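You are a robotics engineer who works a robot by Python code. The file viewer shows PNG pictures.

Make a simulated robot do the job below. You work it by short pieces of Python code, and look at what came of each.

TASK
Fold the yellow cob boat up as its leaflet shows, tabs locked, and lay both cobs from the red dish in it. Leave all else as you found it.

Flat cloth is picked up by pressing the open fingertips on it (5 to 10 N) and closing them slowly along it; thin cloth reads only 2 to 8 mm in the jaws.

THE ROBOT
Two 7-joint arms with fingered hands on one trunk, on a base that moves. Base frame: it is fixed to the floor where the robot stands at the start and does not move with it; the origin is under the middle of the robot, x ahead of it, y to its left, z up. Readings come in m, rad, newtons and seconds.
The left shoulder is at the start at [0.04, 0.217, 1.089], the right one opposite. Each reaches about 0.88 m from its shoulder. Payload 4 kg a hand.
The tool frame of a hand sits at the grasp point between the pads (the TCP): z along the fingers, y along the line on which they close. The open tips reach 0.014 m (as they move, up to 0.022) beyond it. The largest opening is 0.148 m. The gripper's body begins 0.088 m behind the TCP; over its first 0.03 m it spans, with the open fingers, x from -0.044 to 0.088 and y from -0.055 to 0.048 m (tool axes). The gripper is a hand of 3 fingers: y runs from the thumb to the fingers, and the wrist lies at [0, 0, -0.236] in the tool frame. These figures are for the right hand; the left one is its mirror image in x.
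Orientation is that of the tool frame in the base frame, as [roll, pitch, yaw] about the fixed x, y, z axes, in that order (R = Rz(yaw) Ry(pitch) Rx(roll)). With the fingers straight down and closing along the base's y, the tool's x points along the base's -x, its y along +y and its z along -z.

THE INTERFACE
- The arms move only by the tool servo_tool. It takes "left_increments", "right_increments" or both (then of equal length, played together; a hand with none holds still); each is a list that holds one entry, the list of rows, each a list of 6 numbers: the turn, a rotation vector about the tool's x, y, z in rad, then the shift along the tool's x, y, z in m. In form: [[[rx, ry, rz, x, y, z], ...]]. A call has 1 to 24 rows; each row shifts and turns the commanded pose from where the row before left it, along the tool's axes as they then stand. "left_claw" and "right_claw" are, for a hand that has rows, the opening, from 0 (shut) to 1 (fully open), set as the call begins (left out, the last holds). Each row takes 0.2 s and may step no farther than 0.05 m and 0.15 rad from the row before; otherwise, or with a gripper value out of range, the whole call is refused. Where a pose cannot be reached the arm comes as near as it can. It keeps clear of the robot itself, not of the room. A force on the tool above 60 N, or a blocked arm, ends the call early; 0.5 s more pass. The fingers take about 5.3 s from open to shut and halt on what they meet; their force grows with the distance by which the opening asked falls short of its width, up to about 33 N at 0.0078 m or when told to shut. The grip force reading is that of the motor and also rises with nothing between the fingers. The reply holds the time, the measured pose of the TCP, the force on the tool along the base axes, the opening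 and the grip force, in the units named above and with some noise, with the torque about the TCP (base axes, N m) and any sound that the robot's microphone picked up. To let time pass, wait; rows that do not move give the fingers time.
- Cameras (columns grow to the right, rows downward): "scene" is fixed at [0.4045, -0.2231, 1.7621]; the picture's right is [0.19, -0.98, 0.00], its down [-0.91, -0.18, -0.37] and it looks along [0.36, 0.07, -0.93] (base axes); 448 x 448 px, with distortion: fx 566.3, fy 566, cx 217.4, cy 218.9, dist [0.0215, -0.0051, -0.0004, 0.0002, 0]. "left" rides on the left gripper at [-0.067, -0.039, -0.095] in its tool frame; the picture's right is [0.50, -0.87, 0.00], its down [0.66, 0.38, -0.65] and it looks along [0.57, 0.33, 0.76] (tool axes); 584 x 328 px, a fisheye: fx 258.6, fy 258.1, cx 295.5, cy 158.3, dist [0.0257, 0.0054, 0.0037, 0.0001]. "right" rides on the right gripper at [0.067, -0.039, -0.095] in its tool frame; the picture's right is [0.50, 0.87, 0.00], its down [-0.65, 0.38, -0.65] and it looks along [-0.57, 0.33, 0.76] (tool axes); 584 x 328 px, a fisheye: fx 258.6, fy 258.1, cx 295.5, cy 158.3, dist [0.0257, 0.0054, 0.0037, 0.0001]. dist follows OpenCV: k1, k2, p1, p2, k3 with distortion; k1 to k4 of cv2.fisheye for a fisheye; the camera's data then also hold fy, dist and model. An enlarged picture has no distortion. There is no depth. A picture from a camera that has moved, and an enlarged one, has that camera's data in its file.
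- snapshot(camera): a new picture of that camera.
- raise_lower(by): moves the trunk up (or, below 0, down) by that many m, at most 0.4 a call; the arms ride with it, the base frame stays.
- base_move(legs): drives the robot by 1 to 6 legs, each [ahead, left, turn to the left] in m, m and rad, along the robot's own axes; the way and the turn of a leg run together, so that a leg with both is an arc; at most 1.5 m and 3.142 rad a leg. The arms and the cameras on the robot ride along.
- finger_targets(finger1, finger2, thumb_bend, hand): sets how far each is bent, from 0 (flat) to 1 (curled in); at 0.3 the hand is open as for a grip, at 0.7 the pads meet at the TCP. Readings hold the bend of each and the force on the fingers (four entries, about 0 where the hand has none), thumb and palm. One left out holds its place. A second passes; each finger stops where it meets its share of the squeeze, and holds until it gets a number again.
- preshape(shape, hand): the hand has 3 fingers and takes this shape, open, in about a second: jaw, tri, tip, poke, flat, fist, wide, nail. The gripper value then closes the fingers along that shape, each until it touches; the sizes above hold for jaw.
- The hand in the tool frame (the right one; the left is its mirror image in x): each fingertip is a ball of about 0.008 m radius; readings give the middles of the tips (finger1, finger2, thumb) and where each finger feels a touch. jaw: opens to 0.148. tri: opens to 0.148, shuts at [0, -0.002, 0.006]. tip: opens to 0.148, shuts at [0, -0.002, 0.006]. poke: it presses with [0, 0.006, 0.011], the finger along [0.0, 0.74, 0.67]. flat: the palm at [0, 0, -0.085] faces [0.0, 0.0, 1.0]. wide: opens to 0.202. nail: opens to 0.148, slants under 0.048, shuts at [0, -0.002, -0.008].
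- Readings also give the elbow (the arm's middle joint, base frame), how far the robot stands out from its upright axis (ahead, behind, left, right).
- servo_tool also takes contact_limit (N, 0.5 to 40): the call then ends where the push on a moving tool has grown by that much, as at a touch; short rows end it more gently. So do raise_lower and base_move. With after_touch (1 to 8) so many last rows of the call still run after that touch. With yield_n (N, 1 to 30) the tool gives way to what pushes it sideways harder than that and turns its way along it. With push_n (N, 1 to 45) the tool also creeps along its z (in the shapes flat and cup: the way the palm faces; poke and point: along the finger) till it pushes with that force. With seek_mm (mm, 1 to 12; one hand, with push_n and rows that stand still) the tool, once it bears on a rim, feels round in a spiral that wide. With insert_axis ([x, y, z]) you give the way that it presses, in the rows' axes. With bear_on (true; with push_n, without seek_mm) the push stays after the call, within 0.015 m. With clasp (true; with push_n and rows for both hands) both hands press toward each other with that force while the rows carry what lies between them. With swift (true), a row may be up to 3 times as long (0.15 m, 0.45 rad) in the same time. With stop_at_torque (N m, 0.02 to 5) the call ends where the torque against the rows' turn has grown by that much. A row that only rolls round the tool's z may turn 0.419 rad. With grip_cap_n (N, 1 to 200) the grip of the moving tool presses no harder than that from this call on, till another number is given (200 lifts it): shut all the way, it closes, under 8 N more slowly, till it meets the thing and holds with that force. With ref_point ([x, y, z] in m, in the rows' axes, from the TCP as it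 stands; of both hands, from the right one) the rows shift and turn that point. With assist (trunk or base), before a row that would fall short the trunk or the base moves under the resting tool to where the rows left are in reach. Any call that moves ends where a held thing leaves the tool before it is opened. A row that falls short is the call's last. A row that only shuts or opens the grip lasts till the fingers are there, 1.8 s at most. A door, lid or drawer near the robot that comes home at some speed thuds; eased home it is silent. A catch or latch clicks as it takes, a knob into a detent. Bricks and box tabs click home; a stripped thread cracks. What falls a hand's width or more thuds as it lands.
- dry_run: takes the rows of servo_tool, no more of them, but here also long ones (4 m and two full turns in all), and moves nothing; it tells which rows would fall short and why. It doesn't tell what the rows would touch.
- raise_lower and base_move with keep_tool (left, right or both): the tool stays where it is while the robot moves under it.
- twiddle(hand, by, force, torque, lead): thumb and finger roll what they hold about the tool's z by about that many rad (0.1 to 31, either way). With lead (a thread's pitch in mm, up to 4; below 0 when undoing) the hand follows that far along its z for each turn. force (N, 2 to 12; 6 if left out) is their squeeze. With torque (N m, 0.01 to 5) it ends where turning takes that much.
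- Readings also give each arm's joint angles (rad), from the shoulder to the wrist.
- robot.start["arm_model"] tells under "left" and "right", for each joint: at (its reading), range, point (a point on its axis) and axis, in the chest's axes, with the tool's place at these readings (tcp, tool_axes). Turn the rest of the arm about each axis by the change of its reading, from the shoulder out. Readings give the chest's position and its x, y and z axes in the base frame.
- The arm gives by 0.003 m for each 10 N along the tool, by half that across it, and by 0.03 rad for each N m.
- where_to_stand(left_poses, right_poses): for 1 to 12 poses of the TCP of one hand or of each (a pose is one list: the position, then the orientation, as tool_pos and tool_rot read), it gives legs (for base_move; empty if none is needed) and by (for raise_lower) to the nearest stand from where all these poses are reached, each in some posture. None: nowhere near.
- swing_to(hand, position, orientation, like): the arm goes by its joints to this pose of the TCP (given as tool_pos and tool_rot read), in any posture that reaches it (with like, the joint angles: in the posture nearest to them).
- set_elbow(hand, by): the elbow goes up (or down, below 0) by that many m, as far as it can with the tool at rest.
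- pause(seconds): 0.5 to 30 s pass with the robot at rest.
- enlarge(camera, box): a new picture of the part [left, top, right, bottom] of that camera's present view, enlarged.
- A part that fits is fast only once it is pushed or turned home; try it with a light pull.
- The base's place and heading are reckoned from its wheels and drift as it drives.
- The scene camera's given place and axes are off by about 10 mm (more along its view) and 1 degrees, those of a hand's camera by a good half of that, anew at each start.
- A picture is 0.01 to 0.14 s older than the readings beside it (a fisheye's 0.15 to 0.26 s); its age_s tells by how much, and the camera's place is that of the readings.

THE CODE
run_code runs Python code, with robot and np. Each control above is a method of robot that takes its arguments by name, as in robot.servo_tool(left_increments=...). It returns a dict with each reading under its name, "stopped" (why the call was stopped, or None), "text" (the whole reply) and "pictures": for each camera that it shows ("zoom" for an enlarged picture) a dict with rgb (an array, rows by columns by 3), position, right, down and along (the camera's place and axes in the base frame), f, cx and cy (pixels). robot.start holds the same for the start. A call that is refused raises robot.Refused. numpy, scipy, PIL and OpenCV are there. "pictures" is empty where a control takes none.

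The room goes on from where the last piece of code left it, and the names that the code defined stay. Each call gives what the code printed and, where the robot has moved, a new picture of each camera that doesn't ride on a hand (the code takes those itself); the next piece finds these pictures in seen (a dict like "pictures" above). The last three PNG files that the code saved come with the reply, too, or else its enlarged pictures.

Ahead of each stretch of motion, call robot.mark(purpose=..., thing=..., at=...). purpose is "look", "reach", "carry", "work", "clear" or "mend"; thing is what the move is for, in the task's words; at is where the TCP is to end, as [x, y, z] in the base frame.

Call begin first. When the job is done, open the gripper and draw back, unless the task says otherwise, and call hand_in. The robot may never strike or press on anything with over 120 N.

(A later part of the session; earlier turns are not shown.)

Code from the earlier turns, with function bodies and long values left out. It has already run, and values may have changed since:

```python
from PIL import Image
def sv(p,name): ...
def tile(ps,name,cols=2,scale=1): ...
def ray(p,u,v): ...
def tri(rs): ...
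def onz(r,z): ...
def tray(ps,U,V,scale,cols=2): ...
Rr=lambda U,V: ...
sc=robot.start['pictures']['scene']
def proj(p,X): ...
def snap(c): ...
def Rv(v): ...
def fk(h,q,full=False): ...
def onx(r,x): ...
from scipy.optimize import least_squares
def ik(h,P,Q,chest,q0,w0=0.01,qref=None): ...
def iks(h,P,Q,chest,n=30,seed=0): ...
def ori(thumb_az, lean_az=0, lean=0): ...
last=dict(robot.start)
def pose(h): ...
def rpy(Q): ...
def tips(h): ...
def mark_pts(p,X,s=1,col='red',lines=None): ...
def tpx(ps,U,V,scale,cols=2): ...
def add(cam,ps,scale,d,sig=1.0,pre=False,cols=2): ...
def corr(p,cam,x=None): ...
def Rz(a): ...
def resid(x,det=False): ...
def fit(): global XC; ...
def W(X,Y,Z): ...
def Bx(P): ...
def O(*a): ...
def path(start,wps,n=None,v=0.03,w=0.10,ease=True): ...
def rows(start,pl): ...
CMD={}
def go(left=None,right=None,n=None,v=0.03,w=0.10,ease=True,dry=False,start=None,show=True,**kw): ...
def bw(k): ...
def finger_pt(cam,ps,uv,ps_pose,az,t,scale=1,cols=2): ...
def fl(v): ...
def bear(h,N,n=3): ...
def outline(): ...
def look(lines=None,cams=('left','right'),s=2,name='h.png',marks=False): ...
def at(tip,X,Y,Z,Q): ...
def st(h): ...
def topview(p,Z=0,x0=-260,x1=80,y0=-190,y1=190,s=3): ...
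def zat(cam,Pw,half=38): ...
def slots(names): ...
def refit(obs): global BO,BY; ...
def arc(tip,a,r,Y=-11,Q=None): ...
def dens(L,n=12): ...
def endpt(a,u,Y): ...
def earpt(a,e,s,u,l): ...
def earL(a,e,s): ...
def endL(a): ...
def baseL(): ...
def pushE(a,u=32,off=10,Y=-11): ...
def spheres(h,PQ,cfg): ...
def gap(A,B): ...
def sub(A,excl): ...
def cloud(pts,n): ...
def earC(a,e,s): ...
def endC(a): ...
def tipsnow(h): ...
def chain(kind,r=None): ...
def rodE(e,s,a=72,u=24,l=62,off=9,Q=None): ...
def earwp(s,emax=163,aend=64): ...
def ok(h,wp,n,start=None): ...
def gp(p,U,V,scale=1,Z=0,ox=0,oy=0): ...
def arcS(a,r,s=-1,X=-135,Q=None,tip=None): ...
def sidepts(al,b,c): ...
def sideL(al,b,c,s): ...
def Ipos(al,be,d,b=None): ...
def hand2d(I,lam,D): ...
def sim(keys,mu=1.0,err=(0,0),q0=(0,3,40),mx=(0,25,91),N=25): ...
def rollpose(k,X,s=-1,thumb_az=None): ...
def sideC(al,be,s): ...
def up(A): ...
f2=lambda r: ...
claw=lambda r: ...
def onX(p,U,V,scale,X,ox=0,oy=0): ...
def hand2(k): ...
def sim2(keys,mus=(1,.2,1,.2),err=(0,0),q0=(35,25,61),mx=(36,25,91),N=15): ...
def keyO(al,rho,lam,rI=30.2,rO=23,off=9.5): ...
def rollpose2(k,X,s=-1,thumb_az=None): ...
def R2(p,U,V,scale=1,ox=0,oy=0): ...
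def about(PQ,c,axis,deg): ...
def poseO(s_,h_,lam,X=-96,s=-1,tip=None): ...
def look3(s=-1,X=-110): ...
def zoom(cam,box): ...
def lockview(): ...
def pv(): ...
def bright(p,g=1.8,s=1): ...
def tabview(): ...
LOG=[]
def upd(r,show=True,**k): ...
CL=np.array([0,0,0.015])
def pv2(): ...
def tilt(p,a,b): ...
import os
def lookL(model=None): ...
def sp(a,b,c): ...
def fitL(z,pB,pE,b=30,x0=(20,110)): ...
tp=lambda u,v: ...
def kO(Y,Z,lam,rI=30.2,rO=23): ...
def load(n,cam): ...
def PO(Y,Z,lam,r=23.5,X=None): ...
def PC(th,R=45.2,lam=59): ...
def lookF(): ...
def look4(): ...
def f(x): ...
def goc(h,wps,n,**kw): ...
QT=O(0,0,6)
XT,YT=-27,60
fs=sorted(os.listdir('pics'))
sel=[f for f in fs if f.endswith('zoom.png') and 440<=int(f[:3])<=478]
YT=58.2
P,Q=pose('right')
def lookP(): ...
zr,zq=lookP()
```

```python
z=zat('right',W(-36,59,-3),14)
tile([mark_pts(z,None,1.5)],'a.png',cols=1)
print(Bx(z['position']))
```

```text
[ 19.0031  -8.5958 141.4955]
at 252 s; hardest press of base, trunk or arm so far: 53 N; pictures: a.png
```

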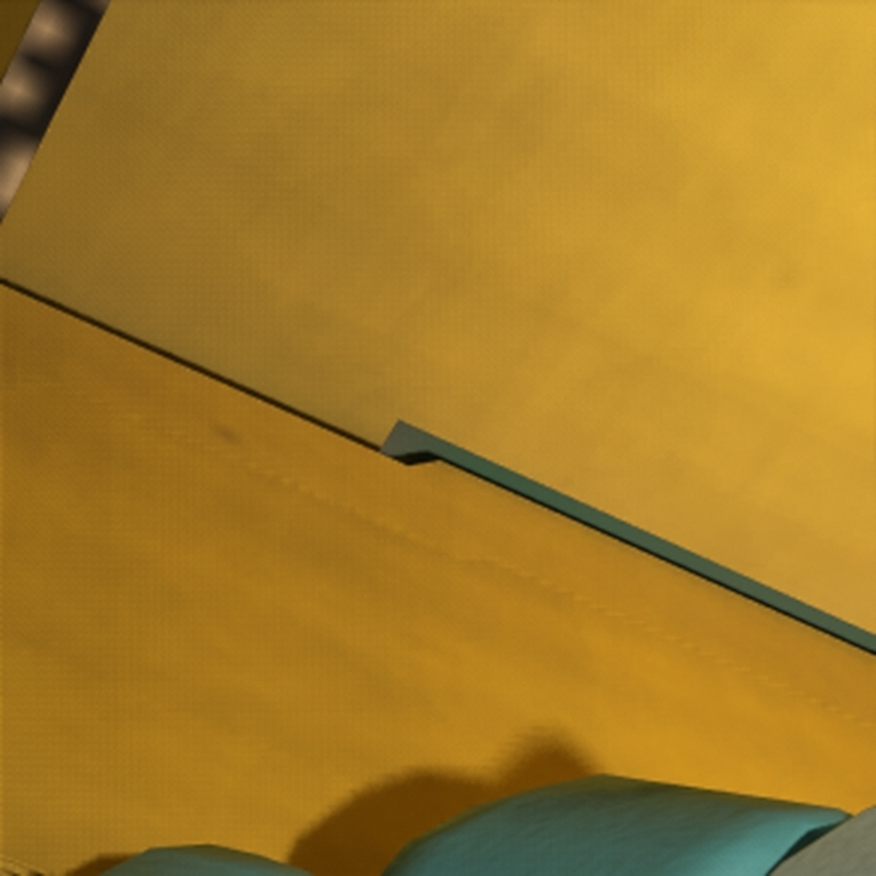

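```python
for n_,uv in (('slot corner',(399,420)),('slot edge',(875,634)),('tab corner',(441,461)),('tab edge',(875,656)),('flap edge',(382,453)),('tab root',(408,465)),('shadow',(200,368)),('flap edge',(200,372))):
    print(n_,gp(z,*uv,1.5,-3).round(2))
print(gp(zr,287,43,1,-3),gp(zr,583,178,1,-3),gp(zr,583,192,1,-3))
```

```text
slot corner [-33.16  58.99]
slot edge [-62.21  58.38]
tab corner [-36.21  60.03]
tab edge [-63.04  59.53]
flap edge [-33.33  61.  ]
tab root [-34.84  60.99]
shadow [-23.03  61.01]
flap edge [-23.13  61.21]
[-34.3061  57.7975] [-67.0872  57.2806] [-68.0593  58.5988]
at 252 s; hardest press of base, trunk or arm so far: 53 N; pictures: none, as the robot has not moved
```

```python
go(right=[at(CL,XT+1,YT,23,QT)],n=5,start=CMD,show=False);st('right');st('left');print(last['stopped'],last['right_fingertips'])
zr,zq=lookP()
```

```text
right tips(box mm) [[-28.4, 54.0, 50.2], [-30.0, 66.2, 50.1], [-20.4, 61.8, 51.5]] F [1.3, -0.4, 39.3] T [0.09, 0.1, -0.04] ff [0.0, 46.1, 0.0, 0.1, 37.6, 0.0] ['right_touch: [-, [-0.0012, 0.0044, 0.0097], [-0.0002, 0.0001, 0.0075]]']
left tips(box mm) [[-145.8, 53.9, 23.6], [-134.7, 53.7, 23.9], [-140.5, 70.7, 23.8]] F [3.3, 1.9, 0.1] T [0.01, 0.01, -0.03] ff [0.0, 0.0, 0.1, 0.0, 13.8, 0.0] ['left_touch: [-, -, [0.0002, -0.0089, 0.0028]]']
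None [[0.0081, 0.0053, 0.0064], [-0.0041, 0.0069, 0.0067], [0.0003, -0.0025, 0.0044]]
at 254 s; hardest press of base, trunk or arm so far: 53 N; pictures: scene, a.png
```

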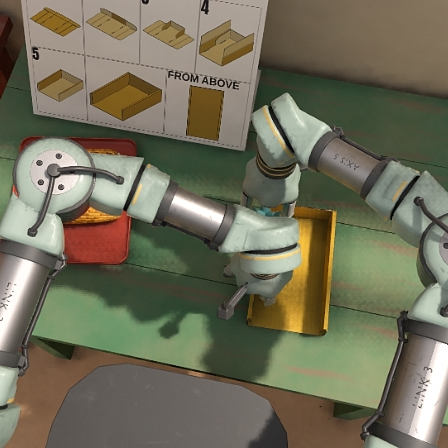

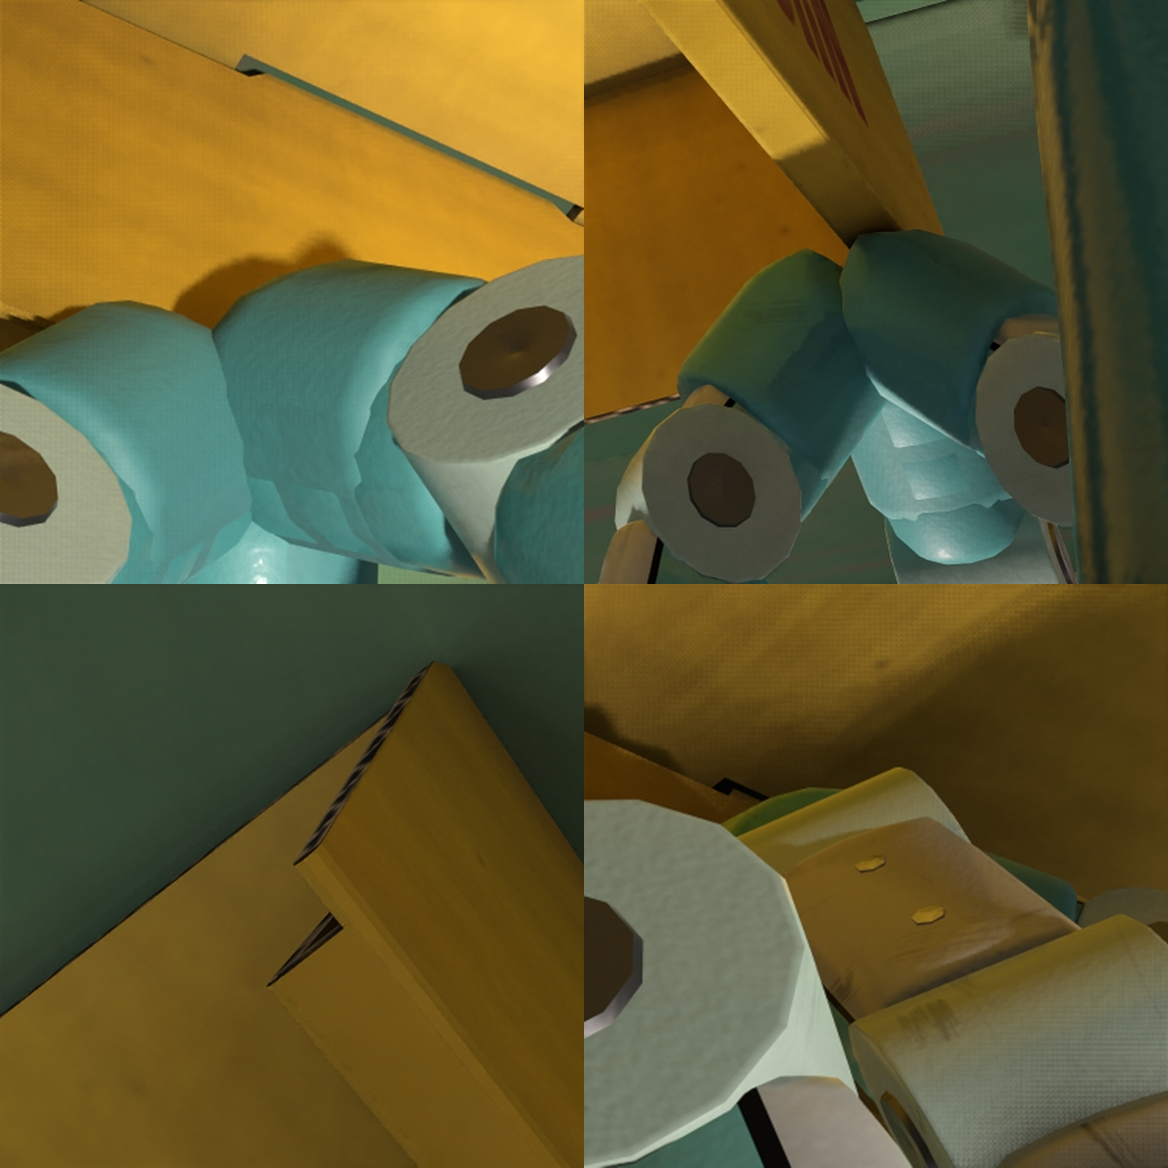

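```python
go(right=[at(CL,XT+1,YT-1.5,16.5,QT)],n=4,start=CMD,show=False);st('right');st('left');print(last['stopped'],last['right_fingertips'])
zr,zq=lookP()
```

```text
right tips(box mm) [[-29.3, 55.0, 50.7], [-30.7, 66.0, 51.6], [-21.8, 61.6, 51.1]] F [-1.1, 1.3, 52.2] T [0.15, 0.17, -0.03] ff [0.1, 53.3, 0.0, 0.1, 40.8, 0.1] ['right_touch: [-, [-0.0026, 0.0039, 0.0103], [0.0002, -0.0001, 0.0087]]']
left tips(box mm) [[-145.4, 52.7, 23.7], [-134.8, 53.8, 24.0], [-140.6, 70.8, 23.8]] F [2.6, 1.2, 1.2] T [0.03, -0.05, -0.01] ff [0.0, 0.1, 0.0, 0.0, 13.1, 0.0] ['left_touch: [-, -, [-0.0003, -0.0091, 0.0036]]']
None [[0.007, 0.0062, 0.0055], [-0.004, 0.0077, 0.0049], [0.0004, -0.0012, 0.0045]]
at 255 s; hardest press of base, trunk or arm so far: 53 N; pictures: scene, a.png
```

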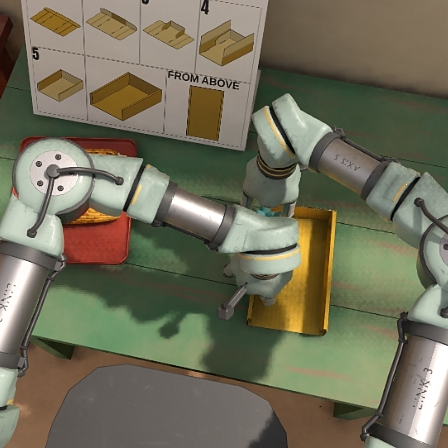

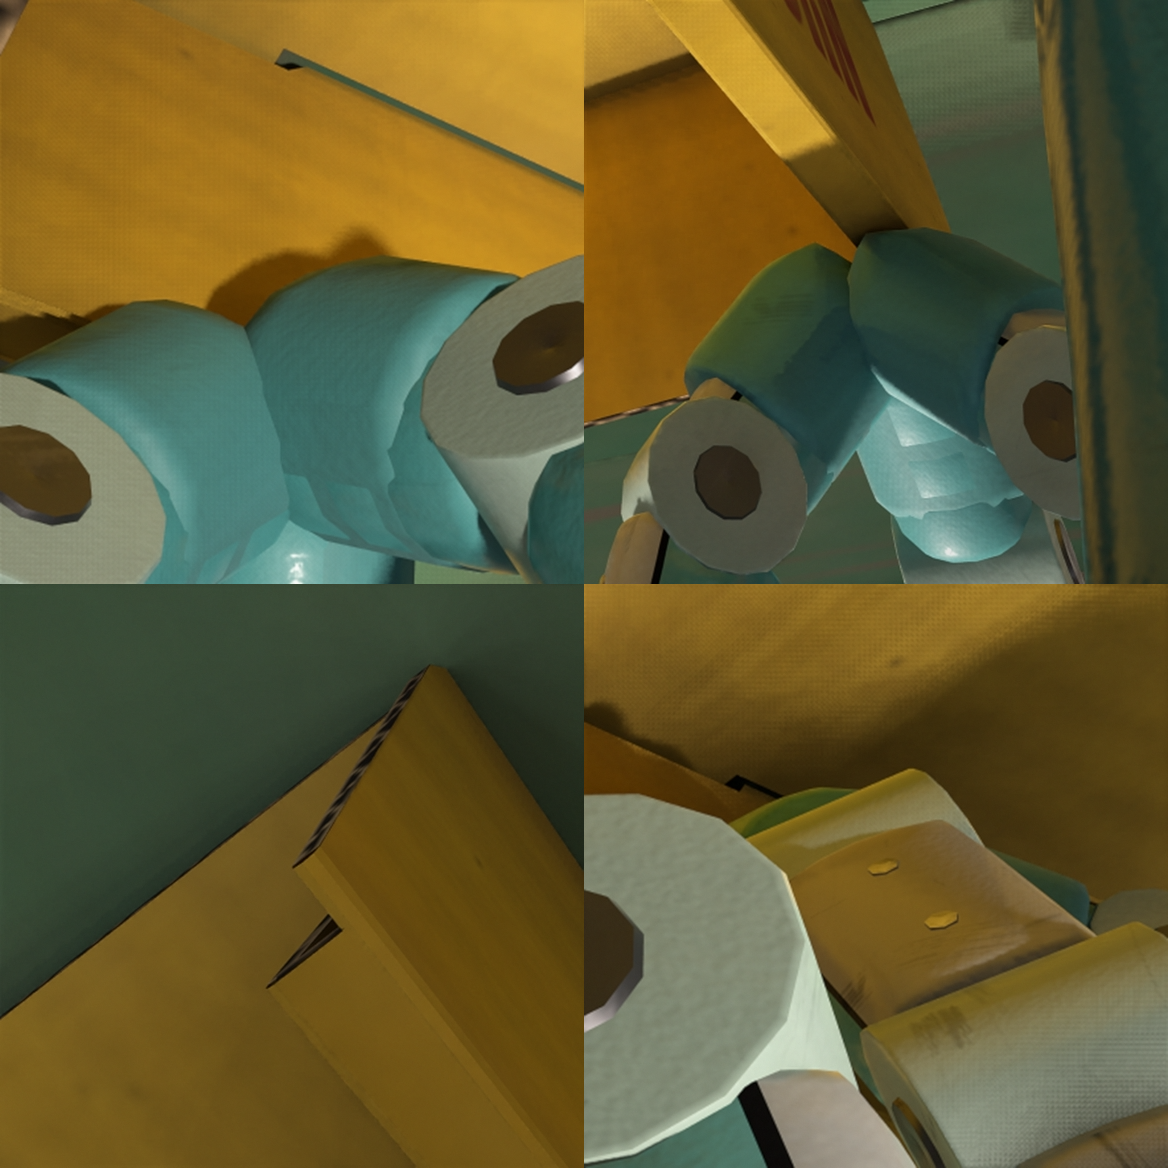

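```python
QT2=O(0,-60,11)
go(right=[at(CL,XT+1,YT-1.5,21,QT2)],n=6,start=CMD,show=False);st('right');st('left');print(last['stopped'],last['right_fingertips'])
zr,zq=lookP()
```

```text
*** heard: click, click
right tips(box mm) [[-30.0, 52.3, 48.0], [-31.4, 63.0, 50.7], [-22.6, 58.7, 49.5]] F [-1.3, 1.2, 40.8] T [0.19, 0.18, 0.0] ff [0.0, 45.7, 0.1, 0.0, 37.7, 0.1] ['right_touch: [-, [-0.0021, 0.0055, 0.0107], [-0.0002, -0.0005, 0.0077]]']
left tips(box mm) [[-145.3, 52.2, 23.4], [-134.5, 52.2, 24.0], [-140.9, 68.8, 23.2]] F [1.5, -0.4, -0.1] T [0.05, -0.02, -0.01] ff [0.0, 0.0, 0.1, 0.0, 13.5, 0.0] ['left_touch: [-, -, [0.0009, -0.0084, 0.0028]]']
None [[0.007, 0.0062, 0.0055], [-0.004, 0.0077, 0.0049], [0.0004, -0.0012, 0.0045]]
at 256 s; hardest press of base, trunk or arm so far: 53 N; pictures: scene, a.png
```

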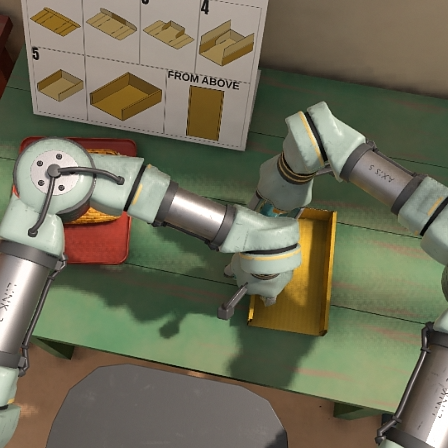

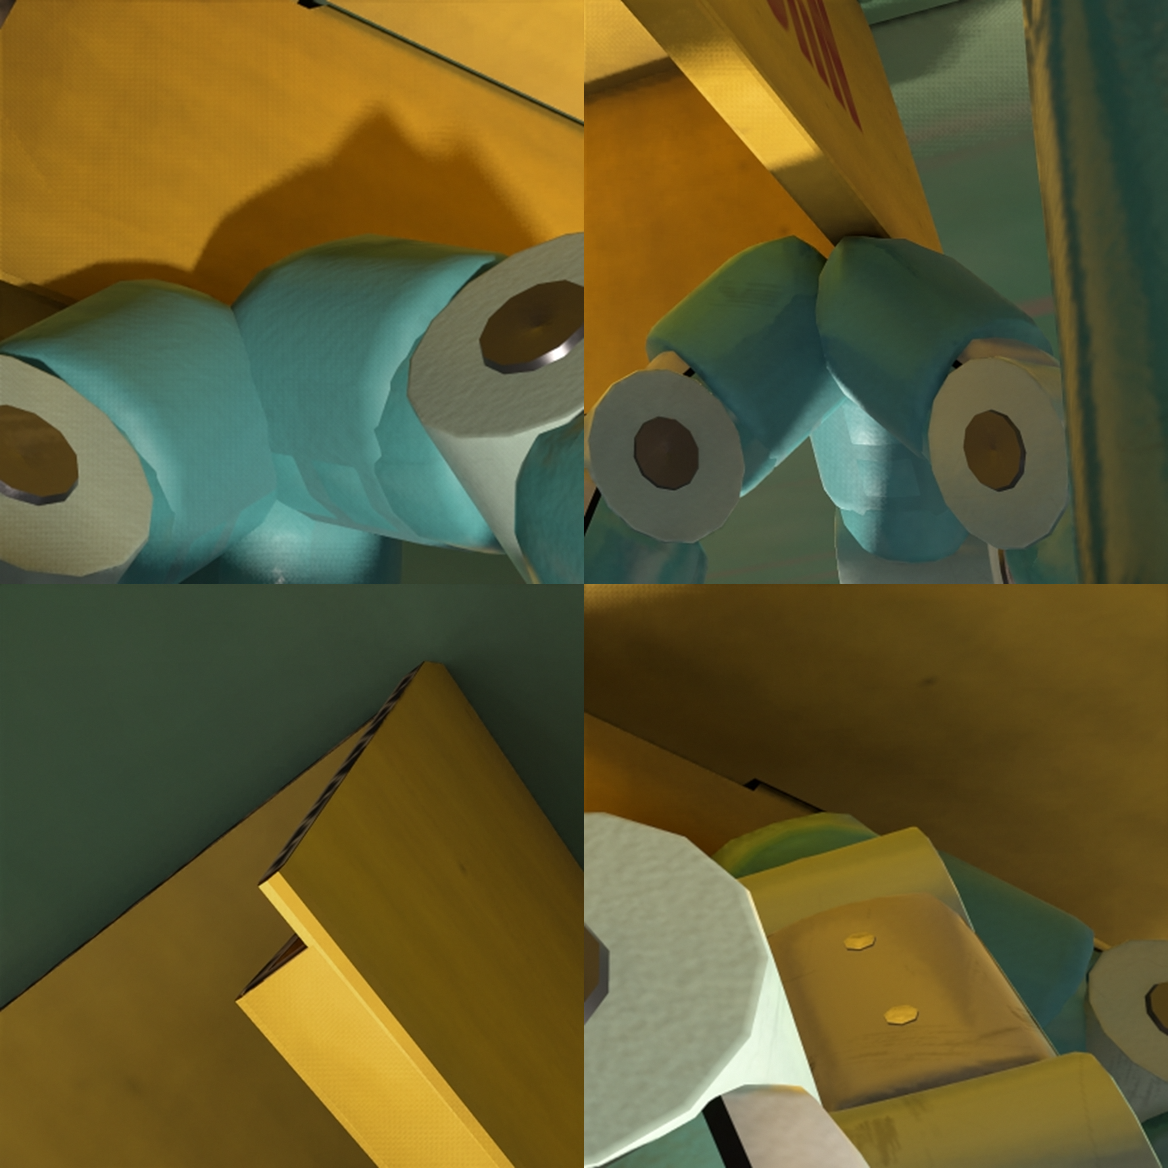

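```python
c0=corr(sc,'scene')
def wz(p,u,v,z): return onz(ray(p,u,v),z)
print('leaflet foot',wz(c0,33,114,.8),wz(c0,245,150,.8))
k=200/582
for nm,pts in (('far',[(66,123),(341,121),(369,121),(290,85),(290,156),(200,88),(200,155),(120,95),(120,149)]),('near',[(354,272),(66,265),(36,264),(110,227),(110,302),(210,231),(210,302),(300,243),(300,298)])):
    print(nm,[wz(c0,u*k-.5,120+v*k-.5,0.827)[:2].round(4).tolist() for u,v in pts])
fs=sorted(os.listdir('pics'));cand=[]
for f in fs:
    if f.endswith('zoom.json') and int(f[:3])<60:
        d=load(int(f[:3]),'scene')
        if abs(d['position'][2]-1.76)<.05:
            uv=proj(d,np.array([[0.86,0.13,.83],[0.75,0.11,.83]]))
            if (uv>0).all() and (uv<448).all(): cand.append((f,round(d['f'])))
print(cand)
z=zoom('scene',[0,110,160,270]);tile([mark_pts(z,None,1.5)],'a.png',cols=1)
```

```text
leaflet foot [0.9396 0.2302 0.8   ] [ 0.9365 -0.1915  0.8   ]
far [[0.8227, 0.207], [0.8557, 0.0368], [0.8589, 0.0194], [0.8748, 0.075], [0.8259, 0.0623], [0.8623, 0.1308], [0.8163, 0.1179], [0.8482, 0.1793], [0.8113, 0.1683]]
near [[0.7565, 0.0041], [0.7293, 0.1777], [0.7267, 0.1959], [0.7586, 0.1588], [0.7108, 0.1444], [0.7671, 0.0977], [0.7217, 0.085], [0.7693, 0.0413], [0.734, 0.0322]]
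[('002_zoom.json', 942), ('011_zoom.json', 1017)]
at 256 s; hardest press of base, trunk or arm so far: 53 N; pictures: a.png
```

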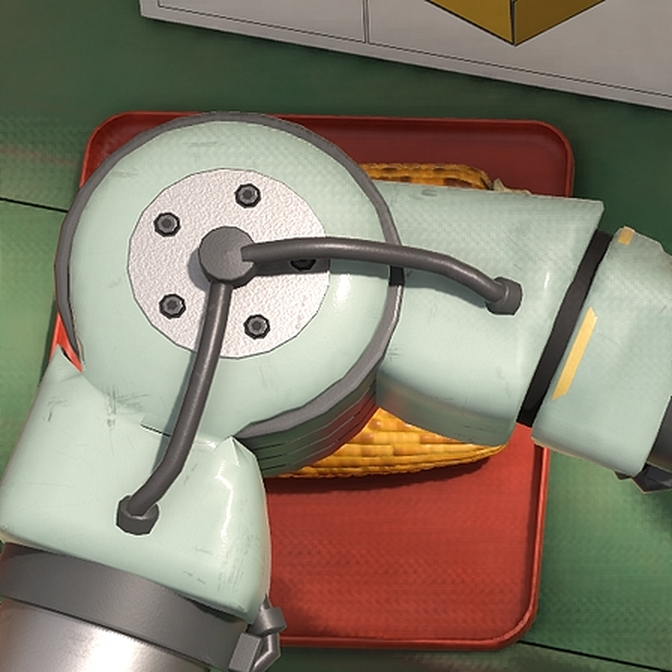

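```python
EL=20;RC=22+6.8
rg=2*RC*np.cos(np.radians(EL))/1.5
CA=np.array([0,-(rg-RC*np.cos(np.radians(EL))),6+RC*np.sin(np.radians(EL))])/1000
print(rg,CA)
wallsC=cloud([(x,y,z) for x in np.arange(-200,-10,3) for y in (-57.5,57.5,-64,64) for z in np.linspace(0,42,15)],'wall');print(wallsC[0][0])
def cobS(Y,Z=20,sg=1):
    xs=np.arange(-85,90,3.);return np.c_[-104+sg*xs,np.full(len(xs),Y),np.full(len(xs),Z),np.interp(xs,[-95,-62,-10,50,80],[10,17,21.6,23,22])],np.array(['cob']*len(xs))
for tilt in (25,30,35,40):
    for Y in (-28,-31,-33):
        PQ=at(CA,-104,Y,20,O(-90,90,tilt));S=spheres('left',PQ,[('jaw',rg+3.5)]*3);print(tilt,Y,gap(S,wallsC),round((S[0][:,2]-S[0][:,3]).min(),1))
for h in (0,4,8,12):
    best=max(((min(gap(S,wallsC)[0],gap(S,cobS(-32))[0]),tilt,Y) for tilt in (-10,-5,0,5,10,15,20) for Y in range(10,26,1) for S in [spheres('left',at(CA,-104,Y,20+h,O(-90,90,tilt)),[('jaw',rg+2)]*3)]));print(h,best)
CN=np.array([0.7417,0.0987,0.8255]);CF=np.array([0.8405,0.1153,0.8255])
QN=ori(8.8);QF=ori(10.9,191,8)
ch=np.array(last['chest position']);q=np.array(last['left_joint angles'])
for PQ in [(CN-QN@CA,QN),at(CA,-104,-31,20,O(-90,90,33)),(CF-QF@CA,QF),at(CA,-104,18,20,O(-90,90,5))]:
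    q,e=ik('left',PQ[0],PQ[1],ch,q);print(q.round(2),round(e,4))
S=spheres('left',(CF-QF@CA,QF),[('jaw',50)]*3);Wd=np.array([W(*s[:3]) for s in S[0]])
for nm in ('f2.2','f2.1','f2.0','cam','body','wrist'):
    k_=S[1]==nm;i=np.argmax(Wd[k_,0]+S[0][k_,3]/1000);print(nm,(Wd[k_][i]+[S[0][k_,3][i]/1000,0,0]).round(3))
```

```text
36.08419663817889 [ 0.     -0.009   0.0159]
[-200.   -57.5    0.     1. ]
25 -28 (np.float64(-3.0), 'f2.2', 'wall') 8.8
25 -31 (np.float64(-6.0), 'f2.2', 'wall') 8.8
25 -33 (np.float64(-8.0), 'f2.2', 'wall') 8.8
30 -28 (np.float64(-0.8), 'f2.2', 'wall') 6.1
30 -31 (np.float64(-3.7), 'f2.2', 'wall') 6.1
30 -33 (np.float64(-5.5), 'f2.2', 'wall') 6.1
35 -28 (np.float64(1.7), 'f2.2', 'wall') 3.5
35 -31 (np.float64(-1.0), 'f2.2', 'wall') 3.5
35 -33 (np.float64(-2.7), 'f2.2', 'wall') 3.5
40 -28 (np.float64(3.4), 'f0.0', 'wall') 1.0
40 -31 (np.float64(1.8), 'f2.2', 'wall') 1.0
40 -33 (np.float64(0.1), 'f2.2', 'wall') 1.0
0 (np.float64(-3.9), 0, 21)
4 (np.float64(-2.4), 0, 21)
8 (np.float64(0.0), 15, 10)
12 (np.float64(2.6), 15, 10)
[ 1.94  0.8  -2.13  1.87 -1.82  1.47  0.69] 0.0002
[ 1.61  0.15 -1.79  1.67 -1.75  0.91 -0.3 ] 0.0002
[ 1.86  0.71 -2.08  1.57 -1.86  1.4   0.59] 0.0001
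[ 1.79 -0.05 -1.89  1.5  -1.7   1.39 -0.49] 0.0001
f2.2 [0.89  0.123 0.862]
f2.1 [0.895 0.124 0.895]
f2.0 [0.896 0.124 0.895]
cam [0.861 0.192 0.949]
body [0.864 0.116 0.946]
wrist [0.852 0.107 1.074]
at 256 s; hardest press of base, trunk or arm so far: 53 N; pictures: none, as the robot has not moved
```

```python
PR=(np.array([0.57,-0.53,0.96]),ori(-60))
robot.mark(purpose='clear',thing='the folded yellow cob boat',at=fl(PR[0]))
PL,QL=pose('left')
go(left=[(PL+[0,0,0.002],QL)],right=[at(CL,XT+1,YT-1,38,QT2)],n=5,start={'right':CMD['right']},left_claw=claw(25),grip_cap_n=200,show=False);st('left');st('right')
go(left=[(PL+[0,0.002,0.06],QL)],right=[at(CL,XT,YT-4,62,QT2),at(CL,XT-10,YT-40,90,QT2)],n=5,start=CMD,left_claw=claw(25),show=False);print(last['stopped'])
HN=(CN-QN@CA+[0,0,0.065],QN)
robot.mark(purpose='reach',thing='near cob in the red dish',at=fl(CN-QN@CA))
WL=[(np.array([0.70,-0.10,0.925]),ori(55)),HN]
if ok('left',WL,15) and ok('right',[PR],15):
    go(left=WL,right=[PR],n=15,start=CMD,left_claw=claw(50),right_claw=0.6,show=False);print(last['stopped'],last['left_elbow'],last['right_elbow'])
pl=corr(snap('left'),'left');z5=zat('scene',W(-105,0,20),75);zr=zat('right',W(-105,50,10),50)
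tile([mark_pts(z5,None,1.4,lines=[baseL()]),mark_pts(zr,None,1.07)],'a.png')
tile([mark_pts(pl,np.array([CN,[0.7565,0.0041,.8255],[0.7267,0.1959,.8255],[0.8227,0.207,.8255],[0.8589,0.0194,.8255]]),2)],'h.png',cols=1)
```

```text
left tips(box mm) [[-162.9, 41.8, 20.1], [-118.8, 43.2, 22.7], [-140.8, 79.9, 21.5]] F [-0.7, 0.5, 1.8] T [0.01, -0.01, 0.0] ff [0.1, 0.0, 0.0, 0.0, 0.1, 0.1] []
right tips(box mm) [[-30.5, 51.4, 48.9], [-31.2, 60.7, 51.0], [-23.7, 56.7, 50.6]] F [1.0, 3.1, 8.6] T [0.11, 0.03, -0.03] ff [0.1, 0.0, 0.0, 0.0, 0.0, 0.0] []
None
None [0.5468, 0.3037, 1.1914] [0.3853, -0.7374, 1.1371]
at 264 s; hardest press of base, trunk or arm so far: 53 N; pictures: scene, a.png, h.png
```

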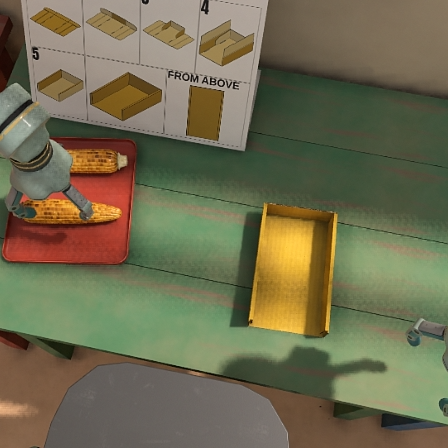

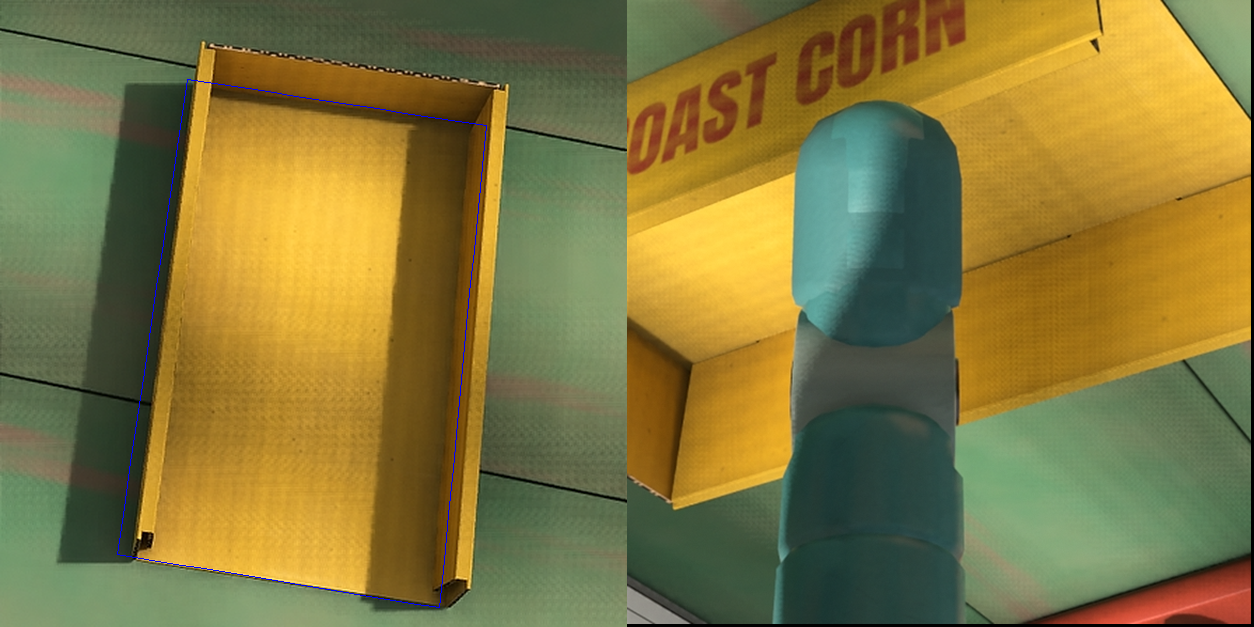

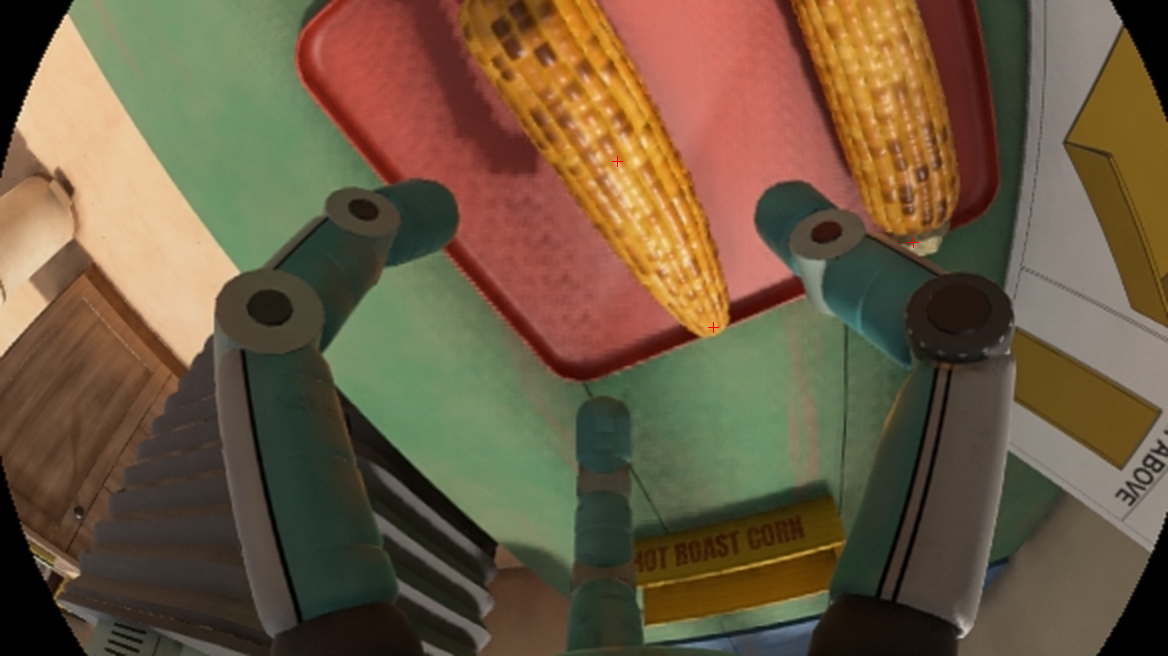

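```python
prof=lambda s:np.interp(s,[0,0.01,0.033,0.085,0.145,0.17],[0.006,0.0115,0.017,0.0216,0.023,0.022])
def cobfit(obs,x0):
    def f(x):
        a=np.array([x[0],x0[3],x[2]]);b=np.array([x[1],x0[4],x[2]]);d=(b-a)/np.linalg.norm(b-a);o_=[]
        for p,u,v in obs:
            o,r_=ray(p,u,v);r_=r_/np.linalg.norm(r_);n=np.cross(d,r_);n/=np.linalg.norm(n);s=np.linalg.lstsq(np.c_[d,-r_],o-a,rcond=None)[0][0]
            o_.append(abs((o-a)@n)-prof(s)*x[3])
        return np.array(o_)*1000
    s=least_squares(f,[*x0[:3],1.]);print(s.x.round(4),s.fun.round(1));return s.x
S_=lambda L:[(c0,u*k-.5,120+v*k-.5) for u,v in L];L_=lambda L:[(pl,u/2-.25,v/2-.25) for u,v in L]
k=200/582
xn=cobfit(S_([(110,227),(110,302),(210,231),(210,302),(300,243),(300,298)])+L_([(484,78),(547,165),(600,237),(657,301),(598,2),(652,100),(692,190),(720,265)]),[0.7565,0.7293,0.8255,0.0041,0.1777])
xf=cobfit(S_([(290,85),(290,156),(200,88),(200,155),(120,95),(120,149)])+L_([(792,2),(829,100),(863,180),(916,2),(940,90),(956,175)]),[0.8227,0.8557,0.8255,0.207,0.0368])
print(tri([ray(c0,354*k-.5,120+272*k-.5),ray(pl,712/2,336/2)]))
obs=[((0,63.7,44),(204,43)),((0,-63.7,44),(507,86)),((-211,63,0),(136,558)),((-211,-63,0),(449,607)),((-211,-63.7,44),(469,588))]
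for m,uv in obs: print(m,gp(z5,*uv,1.4,m[2]))
```

```text
[0.7563 0.7278 0.8305 0.9439] [ 2.   0.3  1.8  0.5  0.   1.7 -0.1 -0.4 -0.3 -1.8 -2.4 -0.4 -0.3 -0.7]
[0.7904 0.8248 0.8846 0.6734] [ 6.6  5.2  5.8  4.   4.2  1.6 -1.7 -3.6 -5.5 -5.5 -5.2 -5.7]
(array([0.7547, 0.0035, 0.8301]), [0.0006310157331940373, 0.0006310157331940942])
(0, 63.7, 44) [-1.1582 61.9642]
(0, -63.7, 44) [  0.6646 -65.4378]
(-211, 63, 0) [-211.2024   57.7959]
(-211, -63, 0) [-209.9728  -69.1844]
(-211, -63.7, 44) [-210.4891  -68.7834]
at 264 s; hardest press of base, trunk or arm so far: 53 N; pictures: none, as the robot has not moved
```

```python
refit([(m[:2],gp(z5,*uv,1.4,m[2])) for m,uv in obs])
def mid(p,a,b,z=0.830):
    o,d1=ray(p,*a);_,d2=ray(p,*b);return onz((o,d1/np.linalg.norm(d1)+d2/np.linalg.norm(d2)),z).round(4)
print([mid(pl,np.array(a)/2,np.array(b)/2) for a,b in (((792,2),(912,-20)),((829,100),(936,75)),((863,180),(954,160)))])
print([mid(c0,(a[0]*k-.5,120+a[1]*k-.5),(b[0]*k-.5,120+b[1]*k-.5)) for a,b in (((120,95),(120,149)),((200,88),(200,155)),((290,85),(290,156)))])
CN=np.array([0.7405,0.0995,0.8295]);QN=ori(9.2)
GN=(CN-QN@CA,QN)
go(left=[GN],n=6,start=CMD,left_claw=claw(46),contact_limit=8,show=False);st('left');print(last['stopped'])
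upd(robot.servo_tool(left_increments=[[[0]*6]],left_claw=0,grip_cap_n=16),False);st('left');print(last['left_fingertips'],last['left_grip_width'],last['left_finger_force'])
ps=look(cams=('left',))
```

```text
shift [-0.0522 -1.9602] turn deg 0.9189949289755188 res 0.8480969369557041
[array([0.8213, 0.1228, 0.83  ]), array([0.8289, 0.0912, 0.83  ]), array([0.837 , 0.0578, 0.83  ])]
[array([0.8282, 0.1725, 0.83  ]), array([0.8377, 0.1231, 0.83  ]), array([0.8487, 0.0676, 0.83  ])]
left tips(box mm) [[-100.8, 443.8, 34.7], [-90.5, 365.1, 34.1], [-28.9, 413.1, 34.6]] F [-0.7, -0.8, 0.3] T [-0.01, -0.01, 0.0] ff [0.0, 0.0, 0.0, 0.0, 0.0, 0.1] []
None
left tips(box mm) [[-87.3, 417.9, 41.6], [-85.1, 395.0, 43.9], [-38.2, 411.2, 38.1]] F [-1.5, 0.3, 6.3] T [-0.01, 0.08, 0.0] ff [4.1, 5.1, 0.0, 0.0, 5.3, 0.0] ['left_touch: [[-0.0118, 0.009, 0.0112], [0.009, 0.008, 0.011], [-0.0001, -0.0295, 0.0093]]']
[[-0.0133, 0.0134, 0.0027], [0.0096, 0.0141, 0.0004], [-0.0005, -0.0345, 0.0061]] 0.0423 5.1
at 269 s; hardest press of base, trunk or arm so far: 53 N; pictures: scene, h.png
```

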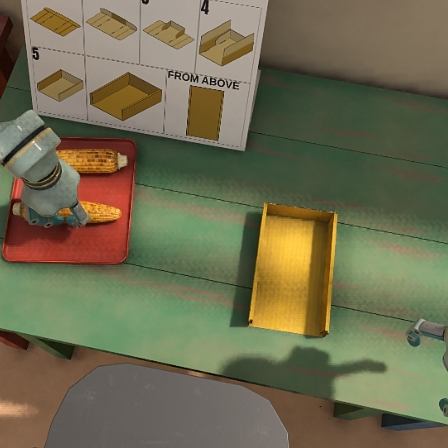

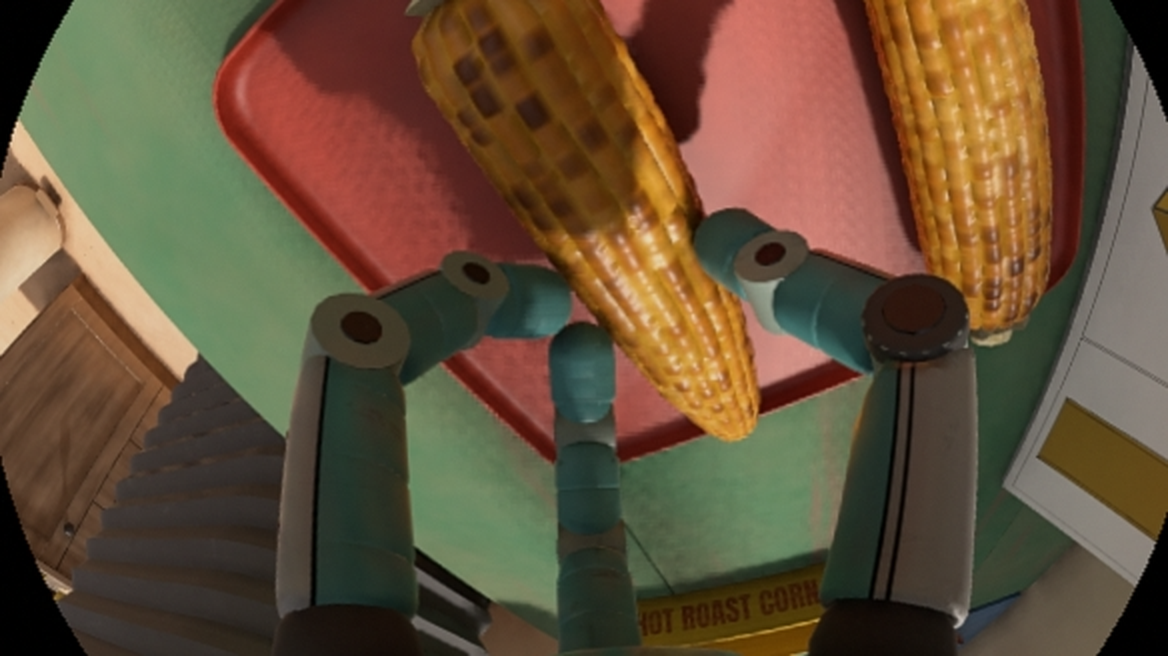

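```python
robot.mark(purpose='mend',thing='grip the near cob lower',at=fl(GN[0]-[0,0,0.011]))
G2=(GN[0]-[0,0,0.011],QN)
go(left=[(GN[0]+[0,0,0.001],QN)],n=3,start=CMD,left_claw=claw(45),grip_cap_n=200,show=False)
go(left=[G2],n=3,start=CMD,left_claw=claw(45),show=False);st('left');print(last['stopped'])
upd(robot.servo_tool(left_increments=[[[0]*6]],left_claw=0,grip_cap_n=12),False);st('left');print(last['left_fingertips'],last['left_grip_width'],last['left_finger_force'])
ps=look(cams=('left',))
```

```text
left tips(box mm) [[-98.0, 444.9, 23.2], [-87.2, 368.2, 22.8], [-26.2, 414.9, 22.9]] F [-0.7, 0.6, 0.0] T [-0.02, -0.02, -0.03] ff [0.1, 0.1, 0.0, 0.0, 0.0, 0.1] []
None
left tips(box mm) [[-92.5, 428.8, 23.8], [-86.5, 382.3, 24.8], [-35.6, 412.2, 22.3]] F [-0.6, 0.6, 0.4] T [0.02, 0.02, 0.01] ff [6.2, 7.4, 0.0, 0.0, 13.3, 0.1] ['left_touch: [[-0.0237, 0.0113, 0.0043], [0.0235, 0.011, 0.004], [-0.0002, -0.0324, 0.0062]]']
[[-0.0241, 0.0166, 0.0048], [0.0228, 0.0165, 0.0037], [-0.0005, -0.0378, 0.0061]] 0.0533 12.4
at 275 s; hardest press of base, trunk or arm so far: 53 N; pictures: scene, h.png
```

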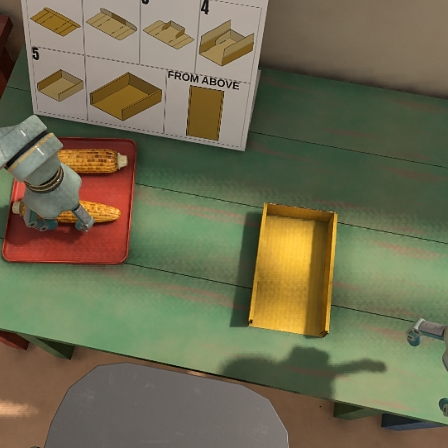

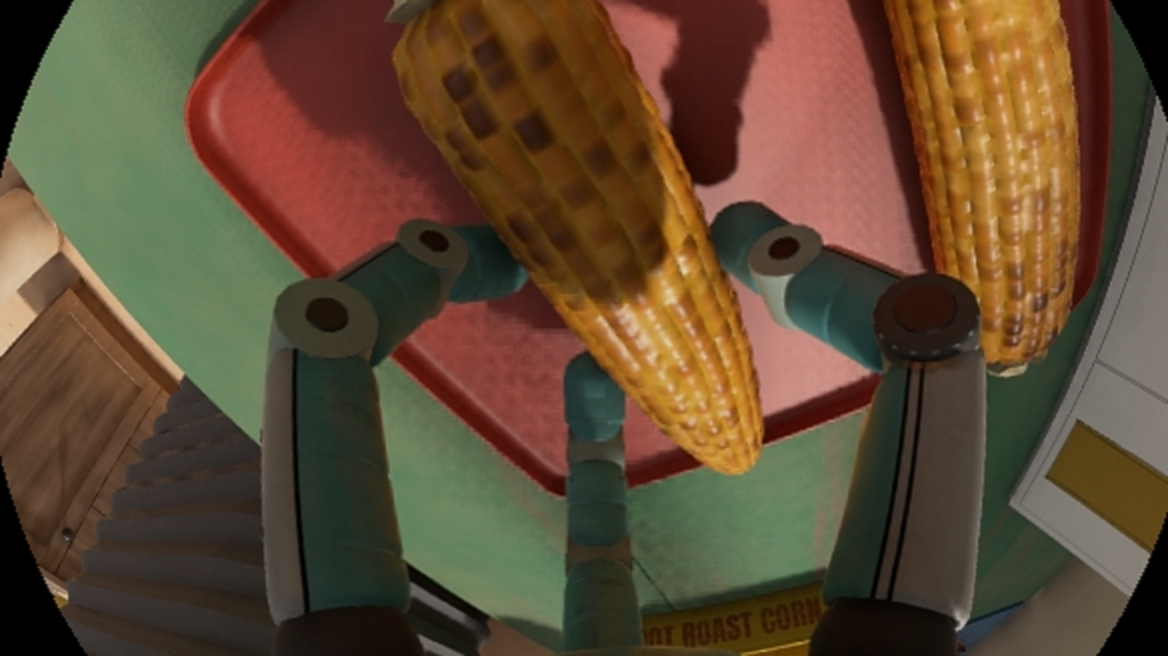

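```python
P,Q=pose('left');tl=lambda p:((p-P)@Q*1000).round(1)
pl=ps[0]
print('tip',tl(wz(pl,738/2,472/2,0.8275)))
print([tl(mid(pl,np.array(a)/2,np.array(b)/2,0.8275)) for a,b in (((404,106),(600,0)),((520,262),(688,172)),((640,400),(752,345)))])
zz=corr(zoom('scene',[0,150,130,280]),'scene');tile([mark_pts(zz,None,1.5)],'a.png',cols=1)
def sph2(PQ,rI,rO,dx=4):
    return spheres('left',PQ,[('jaw',rI),('jaw',rI),('jaw',rO)])
CA=np.array([0,-0.0106,0.0045])
for h in (0,2,4):
  for tilt in (25,30,35,40):
    r_=[(Y,gap(sph2(at(CA,-104,Y,19+h,O(-90,90,tilt)),39,39.5),wallsC)[0]) for Y in range(-30,-10)]
    S=sph2(at(CA,-104,-20,19+h,O(-90,90,tilt)),39,39.5)
    print(h,tilt,[(y,float(g)) for y,g in r_ if g>=0][:6],round((S[0][:,2]-S[0][:,3]).min(),1))
```

```text
tip [96.5 -4.8  4.9]
[array([-58.9, -13.6,   5. ]), array([-18.6, -13.1,   5. ]), array([ 40.6, -11.6,   4.9])]
0 25 [(-21, 0.6), (-20, 1.6), (-19, 2.6), (-18, 3.6), (-17, 4.6), (-16, 5.3)] -3.1
0 30 [(-22, 0.8), (-21, 1.8), (-20, 2.8), (-19, 3.8), (-18, 4.2), (-17, 3.4)] -5.3
0 35 [(-24, 0.1), (-23, 1.1), (-22, 2.0), (-21, 2.9), (-20, 1.9), (-19, 0.9)] -7.5
0 40 [(-25, 0.4), (-24, 0.8)] -9.5
2 25 [(-21, 0.7), (-20, 1.7), (-19, 2.7), (-18, 3.7), (-17, 4.7), (-16, 5.7)] -1.1
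2 30 [(-22, 0.8), (-21, 1.8), (-20, 2.8), (-19, 3.8), (-18, 4.7), (-17, 3.7)] -3.3
2 35 [(-24, -0.0), (-23, 1.0), (-22, 2.0), (-21, 3.0), (-20, 2.4), (-19, 1.4)] -5.5
2 40 [(-25, 0.4), (-24, 1.4), (-23, 0.9), (-22, 0.0)] -7.5
4 25 [(-21, 0.6), (-20, 1.6), (-19, 2.6), (-18, 3.6), (-17, 4.6), (-16, 5.6)] 0.9
4 30 [(-22, 0.7), (-21, 1.7), (-20, 2.7), (-19, 3.7), (-18, 4.7), (-17, 3.9)] -1.3
4 35 [(-24, -0.0), (-23, 1.0), (-22, 2.0), (-21, 3.0), (-20, 3.1), (-19, 2.2)] -3.5
4 40 [(-25, 0.5), (-24, 1.5), (-23, 2.1), (-22, 1.3), (-21, 0.6)] -5.5
at 275 s; hardest press of base, trunk or arm so far: 53 N; pictures: a.png
```

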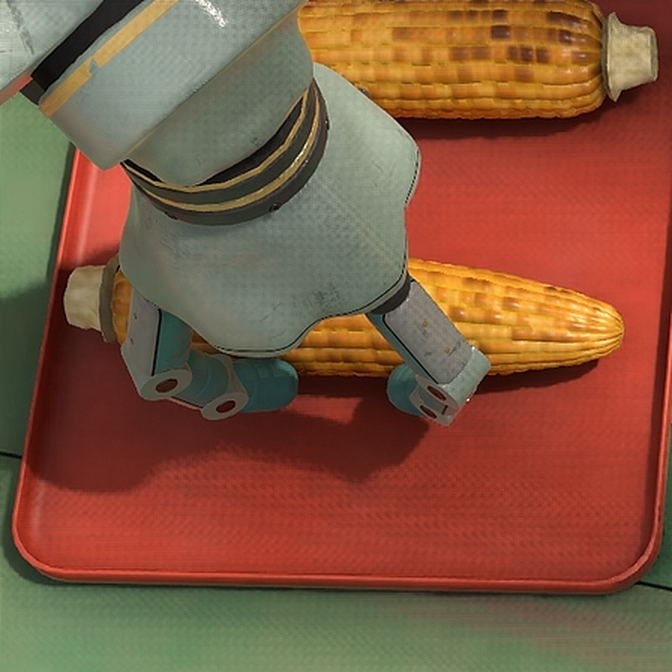

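```python
print('stub',tl(wz(zz,66/1.5,298/1.5,0.8275)),'tip',tl(wz(zz,624/1.5,329/1.5,0.8275)))
Q1=O(-87.5,90,22)
P1=at(CA,-105,-19,20,Q1)
robot.mark(purpose='carry',thing='first cob from the red dish into the cob boat',at=fl(P1[0]))
WL=[(G2[0]+[0,-0.003,0.045],QN),(G2[0]+[-0.005,-0.06,0.085],ori(-5)),at(CA,-105,30,100,O(-80,90,20)),at(CA,-105,-19,70,Q1)]
if ok('left',WL,20):
    go(left=WL,n=20,start=CMD,show=False);st('left');print(last['stopped'],last['left_elbow'],last['left_fingertips'],last['left_grip_width'],last['left_finger_force'])
def lookC():
    z5=zat('scene',W(-105,0,20),75);zr=zat('right',W(-105,0,30),60)
    tile([mark_pts(z5,None,1.4,lines=[baseL()]),mark_pts(zr,None,1.07)],'a.png');return z5,zr,look(cams=('left',),lines=[baseL()])[0]
z5,zr,pl=lookC()
```

```text
stub [-96.1 -15.9   5.1] tip [96.2 -9.4  4.9]
left tips(box mm) [[-79.9, 4.1, 60.8], [-128.8, 2.2, 61.4], [-102.6, -47.0, 80.1]] F [-0.1, -1.3, -1.6] T [0.06, 0.03, 0.0] ff [7.4, 8.6, 0.0, 0.1, 15.3, 0.0] ['left_touch: [[-0.0246, 0.009, 0.0049], [0.0228, 0.0085, 0.0046], [0.0001, -0.0345, 0.0052]]']
None [0.6629, 0.0437, 1.1392] [[-0.0252, 0.0138, 0.0042], [0.0237, 0.014, 0.0046], [-0.0002, -0.0398, 0.0056]] 0.0533 11.8
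at 279 s; hardest press of base, trunk or arm so far: 53 N; pictures: scene, a.png, h.png
```

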